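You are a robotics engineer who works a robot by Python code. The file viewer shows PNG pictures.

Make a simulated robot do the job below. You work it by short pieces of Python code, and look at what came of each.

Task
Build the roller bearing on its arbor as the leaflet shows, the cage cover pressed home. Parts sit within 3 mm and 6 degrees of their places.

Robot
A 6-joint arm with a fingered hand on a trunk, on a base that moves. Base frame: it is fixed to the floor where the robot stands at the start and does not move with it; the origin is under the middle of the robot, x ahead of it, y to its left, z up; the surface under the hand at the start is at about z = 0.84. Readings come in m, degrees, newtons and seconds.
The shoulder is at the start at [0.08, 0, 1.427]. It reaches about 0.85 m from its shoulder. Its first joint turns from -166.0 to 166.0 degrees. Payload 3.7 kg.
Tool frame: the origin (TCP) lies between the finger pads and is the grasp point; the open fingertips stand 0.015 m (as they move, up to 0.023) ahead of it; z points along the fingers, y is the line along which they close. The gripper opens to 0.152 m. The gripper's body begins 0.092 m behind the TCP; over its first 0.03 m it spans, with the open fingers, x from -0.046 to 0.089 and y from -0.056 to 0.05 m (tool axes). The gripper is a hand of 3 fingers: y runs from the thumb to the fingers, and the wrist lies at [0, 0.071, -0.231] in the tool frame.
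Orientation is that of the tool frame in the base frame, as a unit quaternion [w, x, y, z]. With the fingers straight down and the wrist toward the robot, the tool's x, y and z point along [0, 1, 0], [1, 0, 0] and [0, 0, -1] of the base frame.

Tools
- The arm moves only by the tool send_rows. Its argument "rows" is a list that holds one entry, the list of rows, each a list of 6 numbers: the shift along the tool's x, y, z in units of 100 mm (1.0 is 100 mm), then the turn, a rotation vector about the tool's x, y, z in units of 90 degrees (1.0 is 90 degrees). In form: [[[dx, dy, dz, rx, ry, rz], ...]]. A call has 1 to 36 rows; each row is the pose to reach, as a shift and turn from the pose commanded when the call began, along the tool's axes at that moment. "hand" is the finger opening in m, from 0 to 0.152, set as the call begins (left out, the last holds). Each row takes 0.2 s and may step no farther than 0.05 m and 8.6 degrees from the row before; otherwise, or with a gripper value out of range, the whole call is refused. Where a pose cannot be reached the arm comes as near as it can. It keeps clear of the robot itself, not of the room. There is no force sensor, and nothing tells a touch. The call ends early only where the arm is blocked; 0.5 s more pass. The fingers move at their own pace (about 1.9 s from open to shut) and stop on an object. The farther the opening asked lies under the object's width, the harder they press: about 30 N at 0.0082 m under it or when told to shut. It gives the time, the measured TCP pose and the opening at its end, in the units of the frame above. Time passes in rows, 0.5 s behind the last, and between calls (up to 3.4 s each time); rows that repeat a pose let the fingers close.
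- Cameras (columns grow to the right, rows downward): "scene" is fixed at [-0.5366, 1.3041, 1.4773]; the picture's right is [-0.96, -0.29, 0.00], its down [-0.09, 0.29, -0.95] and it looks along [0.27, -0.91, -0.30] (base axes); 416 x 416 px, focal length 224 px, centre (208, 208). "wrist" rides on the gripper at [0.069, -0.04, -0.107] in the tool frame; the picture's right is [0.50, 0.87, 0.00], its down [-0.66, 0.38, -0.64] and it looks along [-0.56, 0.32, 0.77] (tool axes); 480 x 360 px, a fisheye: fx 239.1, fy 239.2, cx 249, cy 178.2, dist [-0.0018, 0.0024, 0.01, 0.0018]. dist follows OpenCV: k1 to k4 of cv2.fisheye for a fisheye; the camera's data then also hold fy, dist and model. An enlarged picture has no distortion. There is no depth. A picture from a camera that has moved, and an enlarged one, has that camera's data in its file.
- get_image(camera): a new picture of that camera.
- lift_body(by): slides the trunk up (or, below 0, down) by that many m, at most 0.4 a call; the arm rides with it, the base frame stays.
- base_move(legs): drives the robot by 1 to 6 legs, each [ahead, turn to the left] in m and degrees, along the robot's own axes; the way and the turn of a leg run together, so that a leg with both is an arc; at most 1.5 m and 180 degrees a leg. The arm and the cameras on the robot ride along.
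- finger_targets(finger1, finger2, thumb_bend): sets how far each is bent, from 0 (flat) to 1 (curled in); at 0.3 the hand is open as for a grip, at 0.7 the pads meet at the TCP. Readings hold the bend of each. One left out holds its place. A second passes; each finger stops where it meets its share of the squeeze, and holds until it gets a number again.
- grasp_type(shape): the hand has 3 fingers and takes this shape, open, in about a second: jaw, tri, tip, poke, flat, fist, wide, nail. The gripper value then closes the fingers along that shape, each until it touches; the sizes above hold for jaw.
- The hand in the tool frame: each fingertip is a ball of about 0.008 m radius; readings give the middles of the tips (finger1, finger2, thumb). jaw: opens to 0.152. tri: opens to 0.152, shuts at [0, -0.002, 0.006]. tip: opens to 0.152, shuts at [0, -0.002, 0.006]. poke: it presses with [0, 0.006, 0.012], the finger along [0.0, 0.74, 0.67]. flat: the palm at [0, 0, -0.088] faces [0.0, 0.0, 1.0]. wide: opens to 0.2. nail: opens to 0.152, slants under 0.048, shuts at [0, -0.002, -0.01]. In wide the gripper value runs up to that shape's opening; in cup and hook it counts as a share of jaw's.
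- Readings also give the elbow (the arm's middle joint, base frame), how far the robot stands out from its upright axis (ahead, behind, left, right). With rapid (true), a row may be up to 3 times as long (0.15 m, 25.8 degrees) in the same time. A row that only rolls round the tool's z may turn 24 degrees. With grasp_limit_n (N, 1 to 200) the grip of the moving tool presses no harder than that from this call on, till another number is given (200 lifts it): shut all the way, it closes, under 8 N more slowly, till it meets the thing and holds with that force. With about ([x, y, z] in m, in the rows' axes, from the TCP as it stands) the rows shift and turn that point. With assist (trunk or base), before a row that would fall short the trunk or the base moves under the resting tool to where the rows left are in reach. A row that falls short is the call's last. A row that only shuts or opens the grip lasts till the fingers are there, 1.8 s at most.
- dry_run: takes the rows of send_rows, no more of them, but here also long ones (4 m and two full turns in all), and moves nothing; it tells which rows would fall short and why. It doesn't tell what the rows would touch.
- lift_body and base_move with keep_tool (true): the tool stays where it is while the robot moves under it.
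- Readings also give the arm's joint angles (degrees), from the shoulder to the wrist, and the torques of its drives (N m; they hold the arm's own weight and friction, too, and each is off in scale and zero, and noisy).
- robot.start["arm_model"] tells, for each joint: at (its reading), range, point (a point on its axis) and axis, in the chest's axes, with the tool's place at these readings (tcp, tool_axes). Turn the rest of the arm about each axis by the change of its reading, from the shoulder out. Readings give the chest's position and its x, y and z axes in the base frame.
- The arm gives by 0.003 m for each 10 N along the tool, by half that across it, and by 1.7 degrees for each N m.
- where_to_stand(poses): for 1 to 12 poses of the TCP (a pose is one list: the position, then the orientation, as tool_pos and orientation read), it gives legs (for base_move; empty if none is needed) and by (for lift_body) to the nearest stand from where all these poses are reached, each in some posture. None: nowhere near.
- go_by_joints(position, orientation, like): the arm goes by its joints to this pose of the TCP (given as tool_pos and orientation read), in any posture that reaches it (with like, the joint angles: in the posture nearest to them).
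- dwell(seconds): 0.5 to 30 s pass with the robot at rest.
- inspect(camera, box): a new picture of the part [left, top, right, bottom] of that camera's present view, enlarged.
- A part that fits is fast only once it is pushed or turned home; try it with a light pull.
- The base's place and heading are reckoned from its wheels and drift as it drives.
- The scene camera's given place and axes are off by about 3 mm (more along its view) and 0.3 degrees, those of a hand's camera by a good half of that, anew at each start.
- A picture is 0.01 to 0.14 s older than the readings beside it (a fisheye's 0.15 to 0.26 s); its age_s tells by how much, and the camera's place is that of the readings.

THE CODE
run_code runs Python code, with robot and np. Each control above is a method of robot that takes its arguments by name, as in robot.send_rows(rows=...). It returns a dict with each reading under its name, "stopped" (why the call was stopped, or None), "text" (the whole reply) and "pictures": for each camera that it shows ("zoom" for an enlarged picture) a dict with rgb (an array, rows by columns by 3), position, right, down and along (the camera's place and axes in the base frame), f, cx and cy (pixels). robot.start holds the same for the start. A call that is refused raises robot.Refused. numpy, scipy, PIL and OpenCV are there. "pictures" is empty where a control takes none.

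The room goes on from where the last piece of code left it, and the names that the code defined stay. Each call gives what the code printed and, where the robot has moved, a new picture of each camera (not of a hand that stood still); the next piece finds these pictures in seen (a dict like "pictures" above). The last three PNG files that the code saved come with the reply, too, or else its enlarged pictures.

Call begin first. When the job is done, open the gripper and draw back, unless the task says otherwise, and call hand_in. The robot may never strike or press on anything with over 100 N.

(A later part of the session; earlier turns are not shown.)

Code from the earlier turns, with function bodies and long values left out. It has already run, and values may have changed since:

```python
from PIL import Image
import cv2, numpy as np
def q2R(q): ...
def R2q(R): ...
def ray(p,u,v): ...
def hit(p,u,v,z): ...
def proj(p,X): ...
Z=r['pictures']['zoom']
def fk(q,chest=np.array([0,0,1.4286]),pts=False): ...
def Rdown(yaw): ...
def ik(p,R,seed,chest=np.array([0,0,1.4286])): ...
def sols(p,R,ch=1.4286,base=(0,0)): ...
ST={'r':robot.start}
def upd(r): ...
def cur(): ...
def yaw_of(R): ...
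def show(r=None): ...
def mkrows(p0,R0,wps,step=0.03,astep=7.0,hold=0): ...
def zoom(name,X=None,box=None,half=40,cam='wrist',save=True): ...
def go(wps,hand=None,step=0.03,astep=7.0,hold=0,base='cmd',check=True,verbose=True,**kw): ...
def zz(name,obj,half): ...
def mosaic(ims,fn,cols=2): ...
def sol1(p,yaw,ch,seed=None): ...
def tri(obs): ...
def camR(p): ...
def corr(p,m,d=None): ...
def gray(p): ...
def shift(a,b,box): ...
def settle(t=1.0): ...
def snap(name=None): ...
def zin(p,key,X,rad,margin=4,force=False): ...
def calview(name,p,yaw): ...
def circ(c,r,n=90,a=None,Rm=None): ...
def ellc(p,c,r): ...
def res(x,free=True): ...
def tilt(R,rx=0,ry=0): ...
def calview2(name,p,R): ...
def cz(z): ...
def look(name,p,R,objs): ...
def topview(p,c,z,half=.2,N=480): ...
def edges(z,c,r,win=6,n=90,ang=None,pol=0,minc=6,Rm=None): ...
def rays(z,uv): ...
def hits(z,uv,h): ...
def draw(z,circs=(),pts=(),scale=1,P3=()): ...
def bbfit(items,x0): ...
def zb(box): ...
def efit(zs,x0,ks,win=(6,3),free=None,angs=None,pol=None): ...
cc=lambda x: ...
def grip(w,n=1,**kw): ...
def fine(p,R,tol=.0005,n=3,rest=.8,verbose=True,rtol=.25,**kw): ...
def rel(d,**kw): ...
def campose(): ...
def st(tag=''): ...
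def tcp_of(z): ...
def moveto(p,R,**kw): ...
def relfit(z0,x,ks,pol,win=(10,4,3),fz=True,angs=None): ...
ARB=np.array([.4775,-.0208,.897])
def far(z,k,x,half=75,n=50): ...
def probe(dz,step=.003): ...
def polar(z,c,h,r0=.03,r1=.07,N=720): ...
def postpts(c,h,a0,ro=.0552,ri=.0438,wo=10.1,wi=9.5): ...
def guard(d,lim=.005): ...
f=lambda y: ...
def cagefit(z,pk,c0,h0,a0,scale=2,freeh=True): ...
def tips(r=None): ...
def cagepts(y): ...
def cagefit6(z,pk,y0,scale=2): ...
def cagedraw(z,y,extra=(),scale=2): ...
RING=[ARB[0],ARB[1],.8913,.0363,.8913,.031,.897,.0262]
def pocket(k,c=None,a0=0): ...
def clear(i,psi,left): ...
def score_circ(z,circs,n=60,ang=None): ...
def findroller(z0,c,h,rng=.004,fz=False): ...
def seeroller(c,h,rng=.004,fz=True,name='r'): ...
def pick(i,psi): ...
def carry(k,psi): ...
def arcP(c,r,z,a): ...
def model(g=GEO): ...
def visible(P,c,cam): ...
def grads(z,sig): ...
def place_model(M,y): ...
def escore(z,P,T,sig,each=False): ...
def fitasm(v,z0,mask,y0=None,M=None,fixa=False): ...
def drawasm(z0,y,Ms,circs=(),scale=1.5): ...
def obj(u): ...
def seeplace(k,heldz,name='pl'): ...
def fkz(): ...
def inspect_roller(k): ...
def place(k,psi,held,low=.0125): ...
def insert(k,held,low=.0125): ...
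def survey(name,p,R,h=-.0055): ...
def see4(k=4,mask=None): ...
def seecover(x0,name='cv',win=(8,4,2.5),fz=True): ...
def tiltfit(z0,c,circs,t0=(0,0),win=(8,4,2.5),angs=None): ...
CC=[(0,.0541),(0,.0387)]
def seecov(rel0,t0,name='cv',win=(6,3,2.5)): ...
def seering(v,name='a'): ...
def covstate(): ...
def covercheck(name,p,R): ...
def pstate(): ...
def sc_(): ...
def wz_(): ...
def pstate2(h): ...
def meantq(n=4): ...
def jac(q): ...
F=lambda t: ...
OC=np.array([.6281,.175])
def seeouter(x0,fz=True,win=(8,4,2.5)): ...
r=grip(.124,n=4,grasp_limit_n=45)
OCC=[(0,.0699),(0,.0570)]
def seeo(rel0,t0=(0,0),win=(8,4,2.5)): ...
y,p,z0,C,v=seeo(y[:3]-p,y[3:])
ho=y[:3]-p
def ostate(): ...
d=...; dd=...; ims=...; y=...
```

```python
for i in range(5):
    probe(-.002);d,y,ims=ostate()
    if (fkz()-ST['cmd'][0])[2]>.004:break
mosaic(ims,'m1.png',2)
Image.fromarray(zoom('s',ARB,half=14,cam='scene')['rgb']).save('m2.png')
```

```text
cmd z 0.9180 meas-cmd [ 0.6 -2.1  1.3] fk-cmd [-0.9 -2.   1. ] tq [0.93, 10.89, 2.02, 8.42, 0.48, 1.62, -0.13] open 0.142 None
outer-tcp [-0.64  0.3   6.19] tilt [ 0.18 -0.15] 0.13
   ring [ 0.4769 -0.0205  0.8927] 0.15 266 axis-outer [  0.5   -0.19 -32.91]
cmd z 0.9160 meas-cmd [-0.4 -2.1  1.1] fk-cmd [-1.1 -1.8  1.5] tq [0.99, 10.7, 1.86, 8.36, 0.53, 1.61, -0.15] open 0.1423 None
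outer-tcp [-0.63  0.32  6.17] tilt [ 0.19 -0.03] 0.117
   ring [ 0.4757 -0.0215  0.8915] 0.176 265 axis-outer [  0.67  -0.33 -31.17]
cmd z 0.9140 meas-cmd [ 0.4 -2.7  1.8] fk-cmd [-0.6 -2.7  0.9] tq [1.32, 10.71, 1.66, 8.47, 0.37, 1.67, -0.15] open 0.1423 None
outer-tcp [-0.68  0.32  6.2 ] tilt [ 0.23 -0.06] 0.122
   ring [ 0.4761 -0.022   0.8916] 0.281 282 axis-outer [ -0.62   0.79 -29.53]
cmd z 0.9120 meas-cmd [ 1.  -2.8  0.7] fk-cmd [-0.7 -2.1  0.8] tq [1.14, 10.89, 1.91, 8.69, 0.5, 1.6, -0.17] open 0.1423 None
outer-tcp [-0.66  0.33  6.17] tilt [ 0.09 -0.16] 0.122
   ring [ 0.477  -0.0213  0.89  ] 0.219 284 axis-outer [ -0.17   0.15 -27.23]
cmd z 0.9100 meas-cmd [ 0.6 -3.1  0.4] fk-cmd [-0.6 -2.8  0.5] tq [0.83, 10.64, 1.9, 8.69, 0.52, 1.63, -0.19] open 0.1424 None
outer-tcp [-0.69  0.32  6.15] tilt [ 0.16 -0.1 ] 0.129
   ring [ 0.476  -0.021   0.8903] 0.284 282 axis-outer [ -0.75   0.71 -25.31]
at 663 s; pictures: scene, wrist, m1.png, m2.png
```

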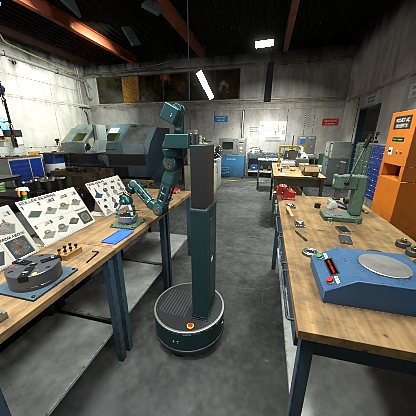

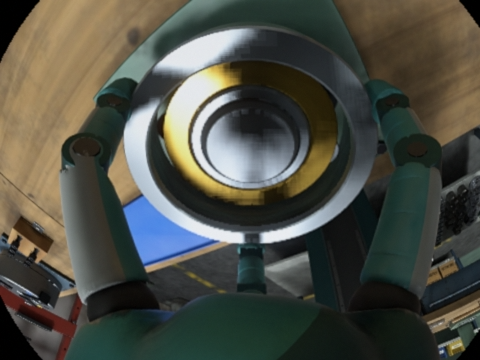

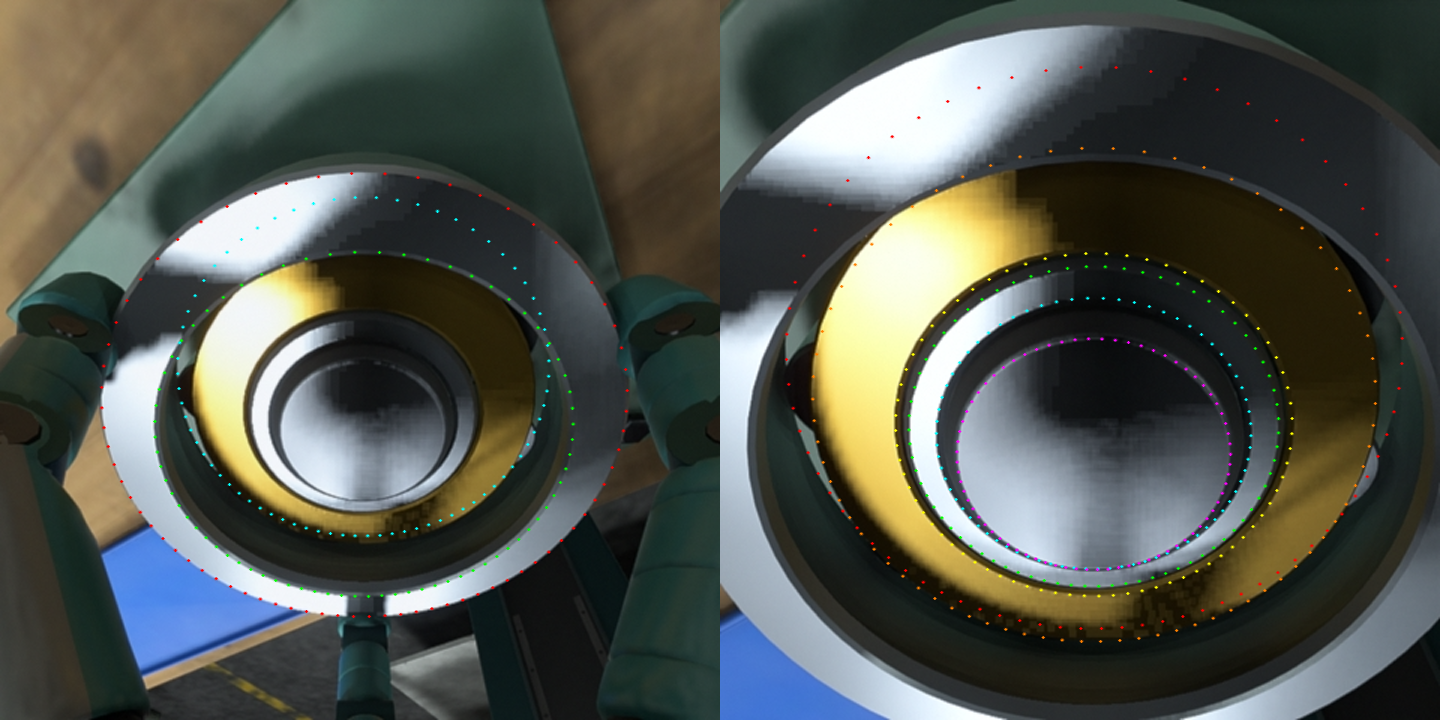

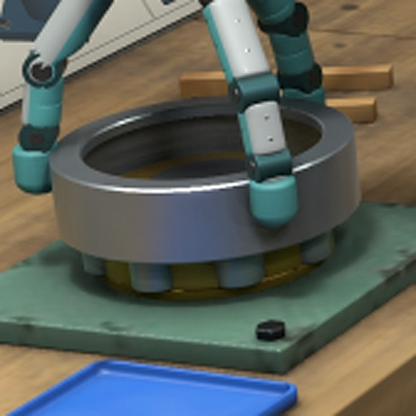

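```python
for dz in(-.006,-.006,-.005,-.003,-.002,-.002,-.002,-.002,-.002,-.002):
    probe(dz)
    if (fkz()-ST['cmd'][0])[2]>.0045:break
d,y,ims=ostate();tips()
mosaic(ims,'m1.png',2)
Image.fromarray(zoom('s',ARB,half=14,cam='scene')['rgb']).save('m2.png')
```

```text
cmd z 0.9040 meas-cmd [-0. -3.  1.] fk-cmd [-0.8 -2.9  0.6] tq [0.99, 10.28, 1.9, 8.66, 0.48, 1.64, -0.19] open 0.1424 None
cmd z 0.8980 meas-cmd [ 0.6 -2.6  1.2] fk-cmd [-0.4 -2.3  1.6] tq [0.96, 10.54, 1.85, 8.66, 0.49, 1.59, -0.15] open 0.1424 None
cmd z 0.8930 meas-cmd [ 1.8 -1.   1. ] fk-cmd [-0.1 -1.8  1.3] tq [1.03, 10.46, 1.93, 8.95, 0.55, 1.64, -0.15] open 0.1424 None
cmd z 0.8900 meas-cmd [ 0.9 -1.   1.3] fk-cmd [-0.4 -0.8  0.9] tq [0.94, 10.34, 1.8, 9.22, 0.6, 1.62, -0.14] open 0.1424 None
cmd z 0.8880 meas-cmd [ 0.3 -0.8  1.9] fk-cmd [-0.6 -1.6  1.4] tq [1.07, 10.08, 1.91, 9.11, 0.58, 1.59, -0.09] open 0.1424 None
cmd z 0.8860 meas-cmd [ 1.8 -1.5  0.5] fk-cmd [ 0.2 -1.6  1.3] tq [0.87, 10.54, 1.73, 9.14, 0.55, 2.01, -0.21] open 0.1424 None
cmd z 0.8840 meas-cmd [-0.  -2.3  1.5] fk-cmd [-0.3 -2.2  1.5] tq [0.99, 9.27, 1.84, 8.31, 0.37, 1.32, -0.16] open 0.1423 None
cmd z 0.8820 meas-cmd [-0.  -2.4  3.4] fk-cmd [-0.1 -1.8  3.2] tq [1.28, 7.94, 1.92, 7.05, 0.16, 0.93, -0.11] open 0.1423 None
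cmd z 0.8800 meas-cmd [-0.1 -2.4  5.2] fk-cmd [ 0.2 -1.7  4.8] tq [1.48, 5.89, 1.91, 5.11, -0.04, 0.2, -0.13] open 0.1424 None
outer-tcp [-0.49  0.66  6.28] tilt [-0.12  0.5 ] 0.127
   ring [ 0.477  -0.02    0.8921] 0.294 299 axis-outer [-1.31 -0.02 -0.68]
tips r [75.7 75.5 77.7] z [7.4 8.1 7.2] bend [0.34, 0.34, 0.33] open 0.1424 tq [1.48, 5.89, 1.91, 5.11, -0.04, 0.2, -0.13]
at 676 s; pictures: scene, wrist, m1.png, m2.png
```

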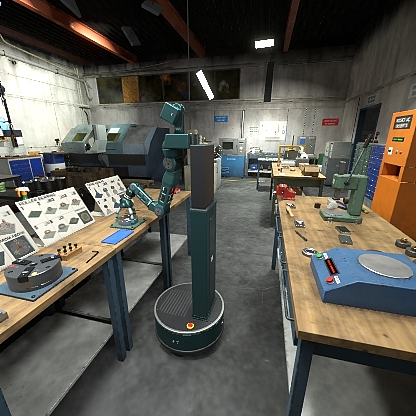

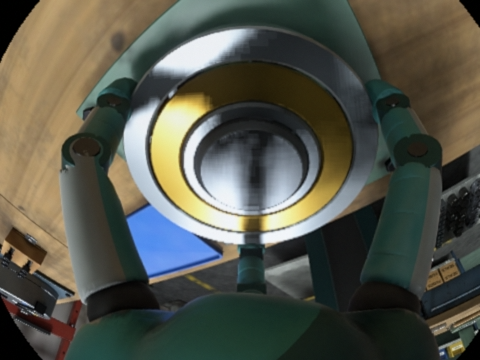

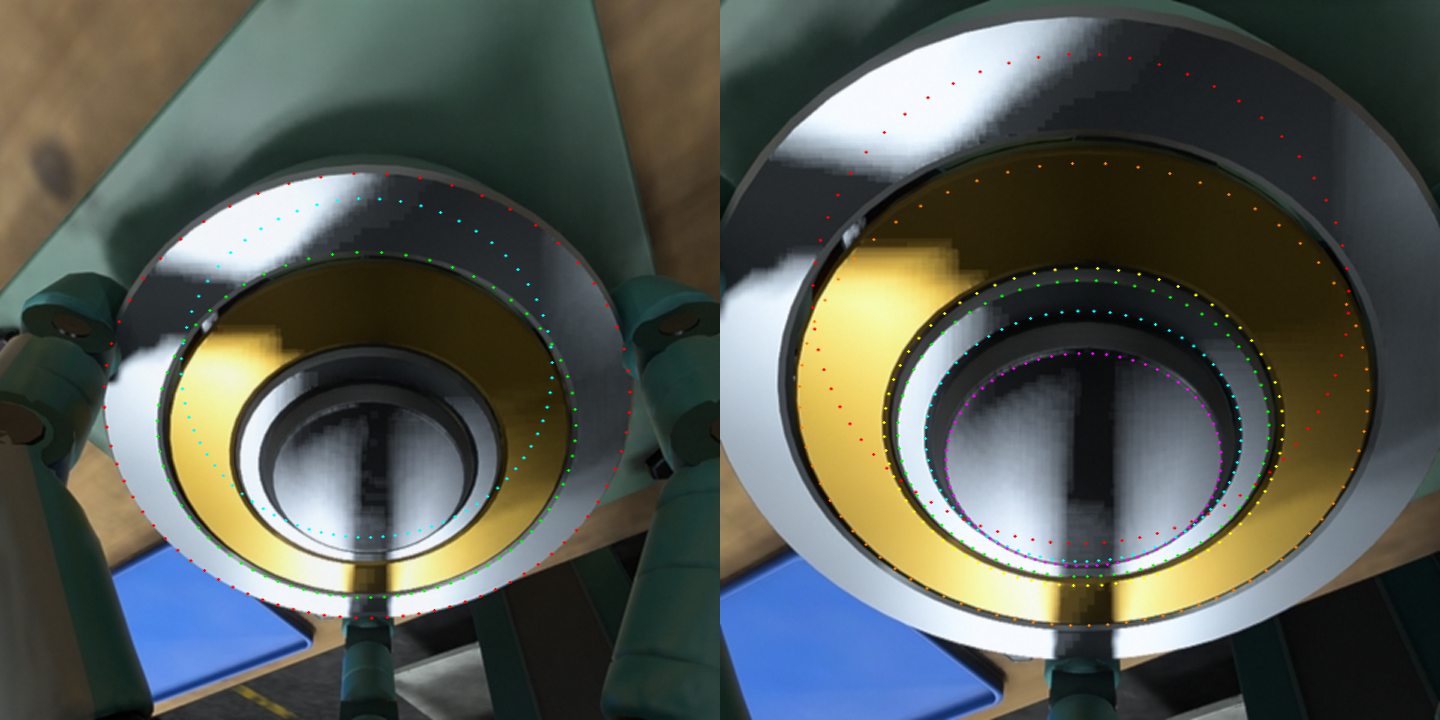

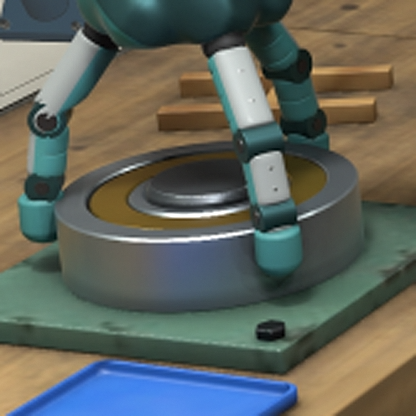

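```python
rel([0,0,.0015],verbose=False,check=False);settle(.5)
r=upd(robot.finger_targets(finger1=.275,finger2=.275,thumb_bend=.275));settle(.8);tips()
rel([0,0,.05],step=.008,verbose=False);settle(.5)
r=upd(robot.grasp_type(shape='jaw'))
v=look('fin',np.array([.466,-.02,.97]),tilt(Rdown(205),-12,-28),{'all':(ARB-[0,0,.02],.125),'o':(ARB-[0,0,.008],.078),'a':(ARB-[0,0,.004],.045)})
xa_,e,n=relfit(v['z']['a'],[ARB[0],ARB[1],.897,.0262],[0],{},win=(8,4,2.5));print('arbor',xa_,e)
xi_,e,n=relfit(v['z']['a'],[xa_[0],xa_[1],xa_[2]-.0057,.0363,xa_[2]-.0057,.031],[0,1],{},win=(4,2.5));print('inner-arbor',(xi_[:3]-xa_[:3])*1000,e)
yc,e,C1=tiltfit(v['z']['o'],xa_[:3]-[0,0,.005],CC,(0,0),(3,2.5,2));print('cover-arbor',(yc[:3]-xa_[:3])*1000,yc[3:],e)
yo,e,C2=tiltfit(v['z']['o'],xa_[:3]-[0,0,.005],OCC,(0,0),(3,2.5,2));print('outer-arbor',(yo[:3]-xa_[:3])*1000,yo[3:],e)
S1=robot.inspect(camera='scene',box=[70,165,170,265])['pictures']['zoom']
mosaic([draw(cz(v['z']['o']),C1+C2+cc(xi_),scale=1.5),cv2.resize(v['z']['all']['rgb'],(720,720))],'m1.png',2)
mosaic([Z['rgb'],S1['rgb'],zoom('s',ARB,half=14,cam='scene')['rgb']],'m2.png',3)
```

```text
tips r [87.4 88.1 87.9] z [5.4 4.8 4.8] bend [0.27, 0.27, 0.29] open 0.1372 tq [1.01, 6.73, 1.96, 5.56, 0.12, 0.69, -0.16]
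fin ['all', 'o', 'a'] [ 0.0006 -0.0014 -0.0005]
arbor [ 0.478  -0.0213  0.8959  0.0262] 0.055
inner-arbor [-0.4947  0.1231 -5.0381] 0.127
cover-arbor [-0.7106 -0.3228 -2.4565] [0.3458 0.1572] 0.031
outer-arbor [ 0.7984  0.4378 -3.6387] [-1.1951  1.8597] 0.085
at 685 s; pictures: scene, wrist, m1.png, m2.png
```

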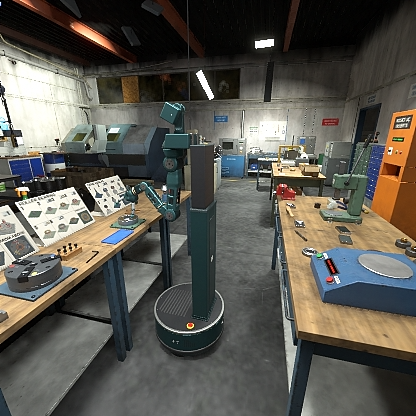

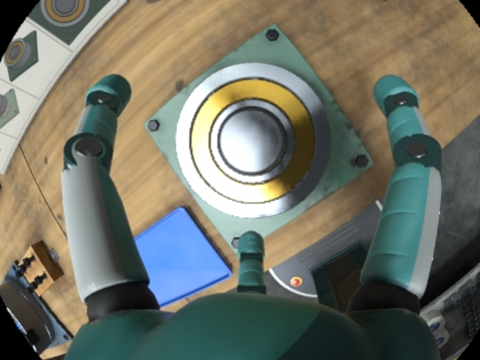

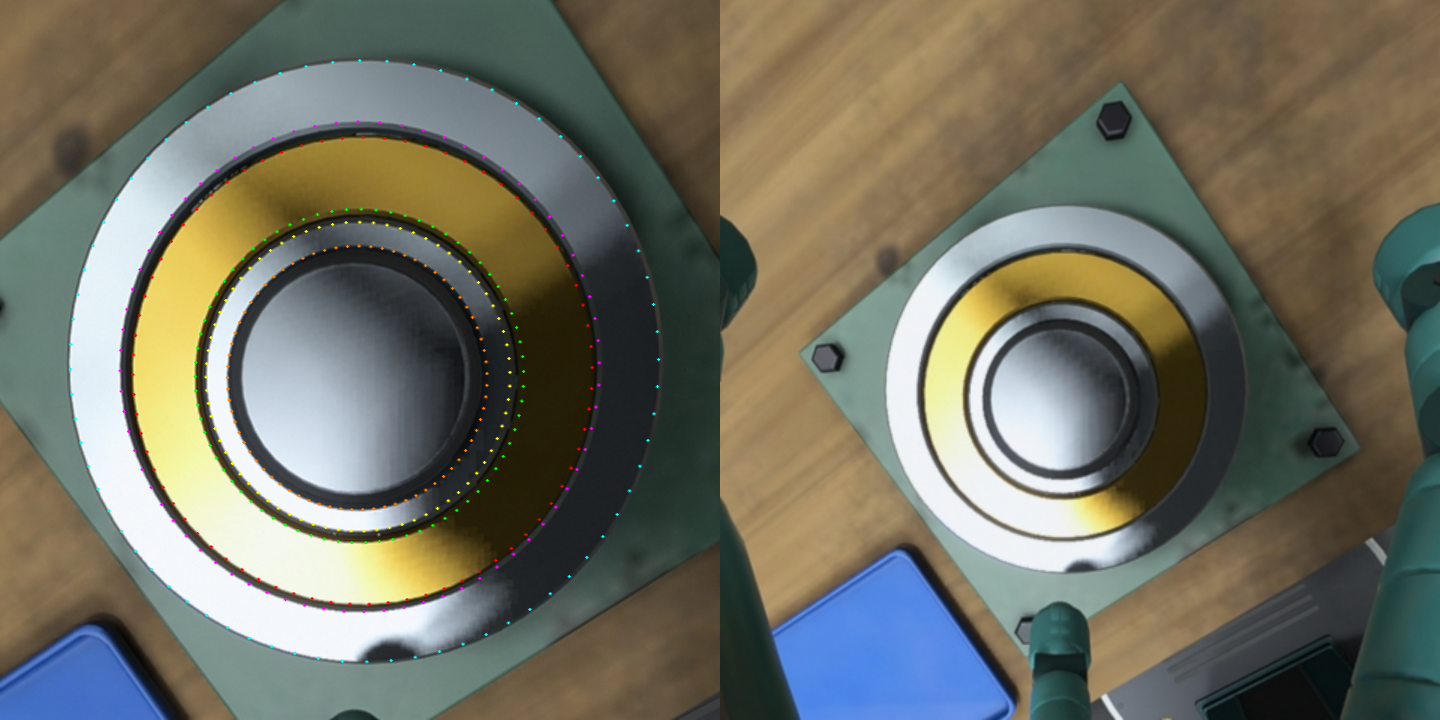

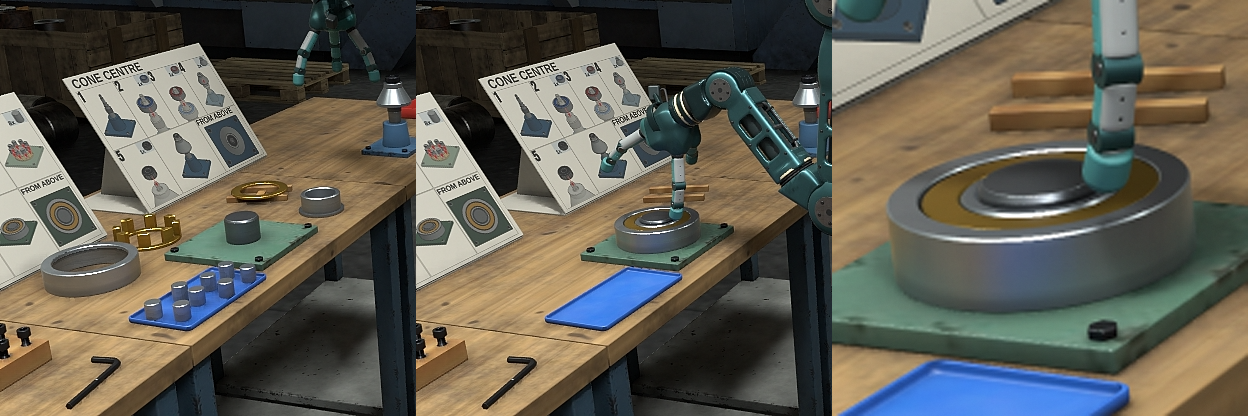

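```python
go(([.53,-.04,.97],Rdown(205.3)),verbose=False)
v=look('fin2',np.array([.565,-.065,.94]),tilt(Rdown(205),12,15),{'o':(ARB-[0,0,.022],.085),'t':(ARB-[0,0,.005],.074)})
xa_,e,n=relfit(v['z']['t'],[ARB[0],ARB[1],.897,.0262,.8915,.0363],[0,1],{},win=(7,4,2.5));print('arbor',xa_,e)
yc,e,C1=tiltfit(v['z']['t'],xa_[:3]-[0,0,.005],CC,(0,0),(4,2.5,2));print('cover-arbor',(yc[:3]-xa_[:3])*1000,yc[3:],e)
yo,e,C2=tiltfit(v['z']['t'],xa_[:3]-[0,0,.005],OCC,(0,0),(4,2.5,2));print('outer-arbor',(yo[:3]-xa_[:3])*1000,yo[3:],e)
go([([.55,-.07,1.0],Rdown(200)),([.55,-.16,1.02],Rdown(195))],verbose=False)
r=upd(robot.lift_body(by=0.12));r=settle(1);show()
S1=robot.inspect(camera='scene',box=[0,160,180,340])['pictures']['zoom']
mosaic([v['z']['o']['rgb'],draw(cz(v['z']['t']),C1+C2),zoom('s',ARB-[0,0,.02],half=12,cam='scene')['rgb'],S1['rgb']],'m1.png',2)
```

```text
fin2 ['o', 't'] [-0.0006 -0.0025 -0.001 ]
arbor [ 0.4781 -0.021   0.8983  0.0262  0.8928  0.0363] 0.255
cover-arbor [ 2.0375 -1.3116 -4.9777] [0.0395 0.1619] 0.052
outer-arbor [ 1.0278 -0.2209 -5.3389] [0.0018 0.1629] 0.076
t 693.9 pos [0.5496, -0.1612, 1.1425] yaw -165.2 z [-0.0016  0.0012 -1.    ] open 0.1515 q [24.2, 40.8, 0.0, 100.6, 25.0, -106.8, 155.9] chest 1.4266 stopped None
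at 694 s; pictures: scene, wrist, m1.png
```

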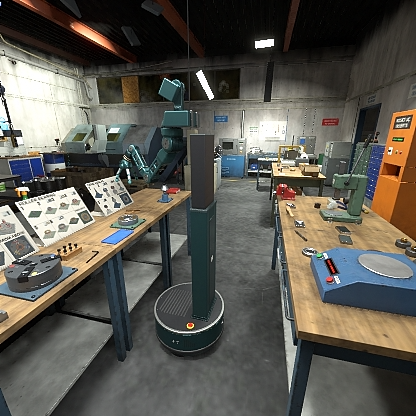

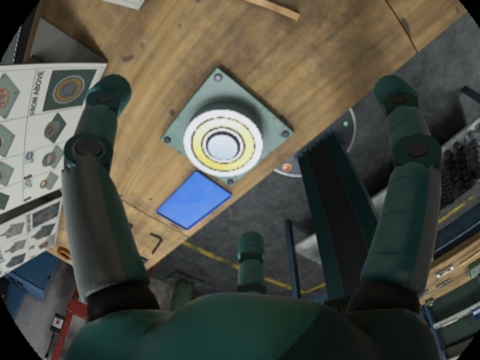

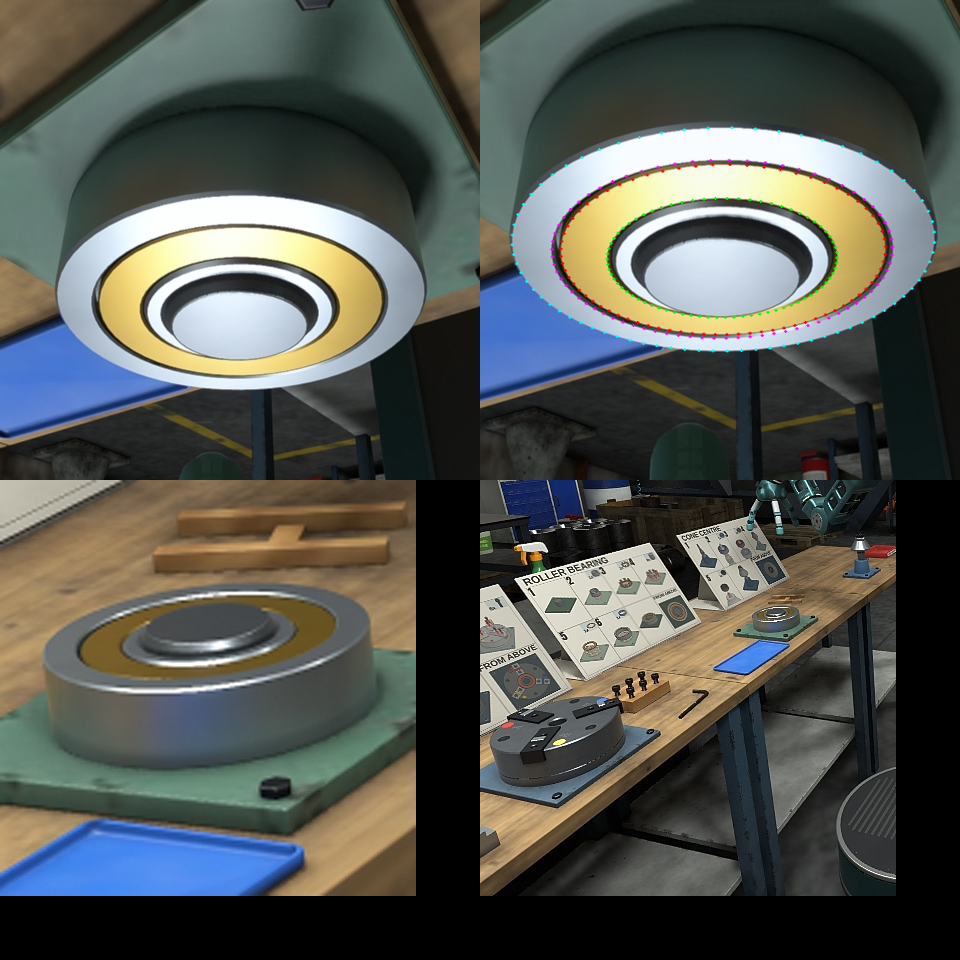

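Request:
hand_in()

```text
Handed in.
```

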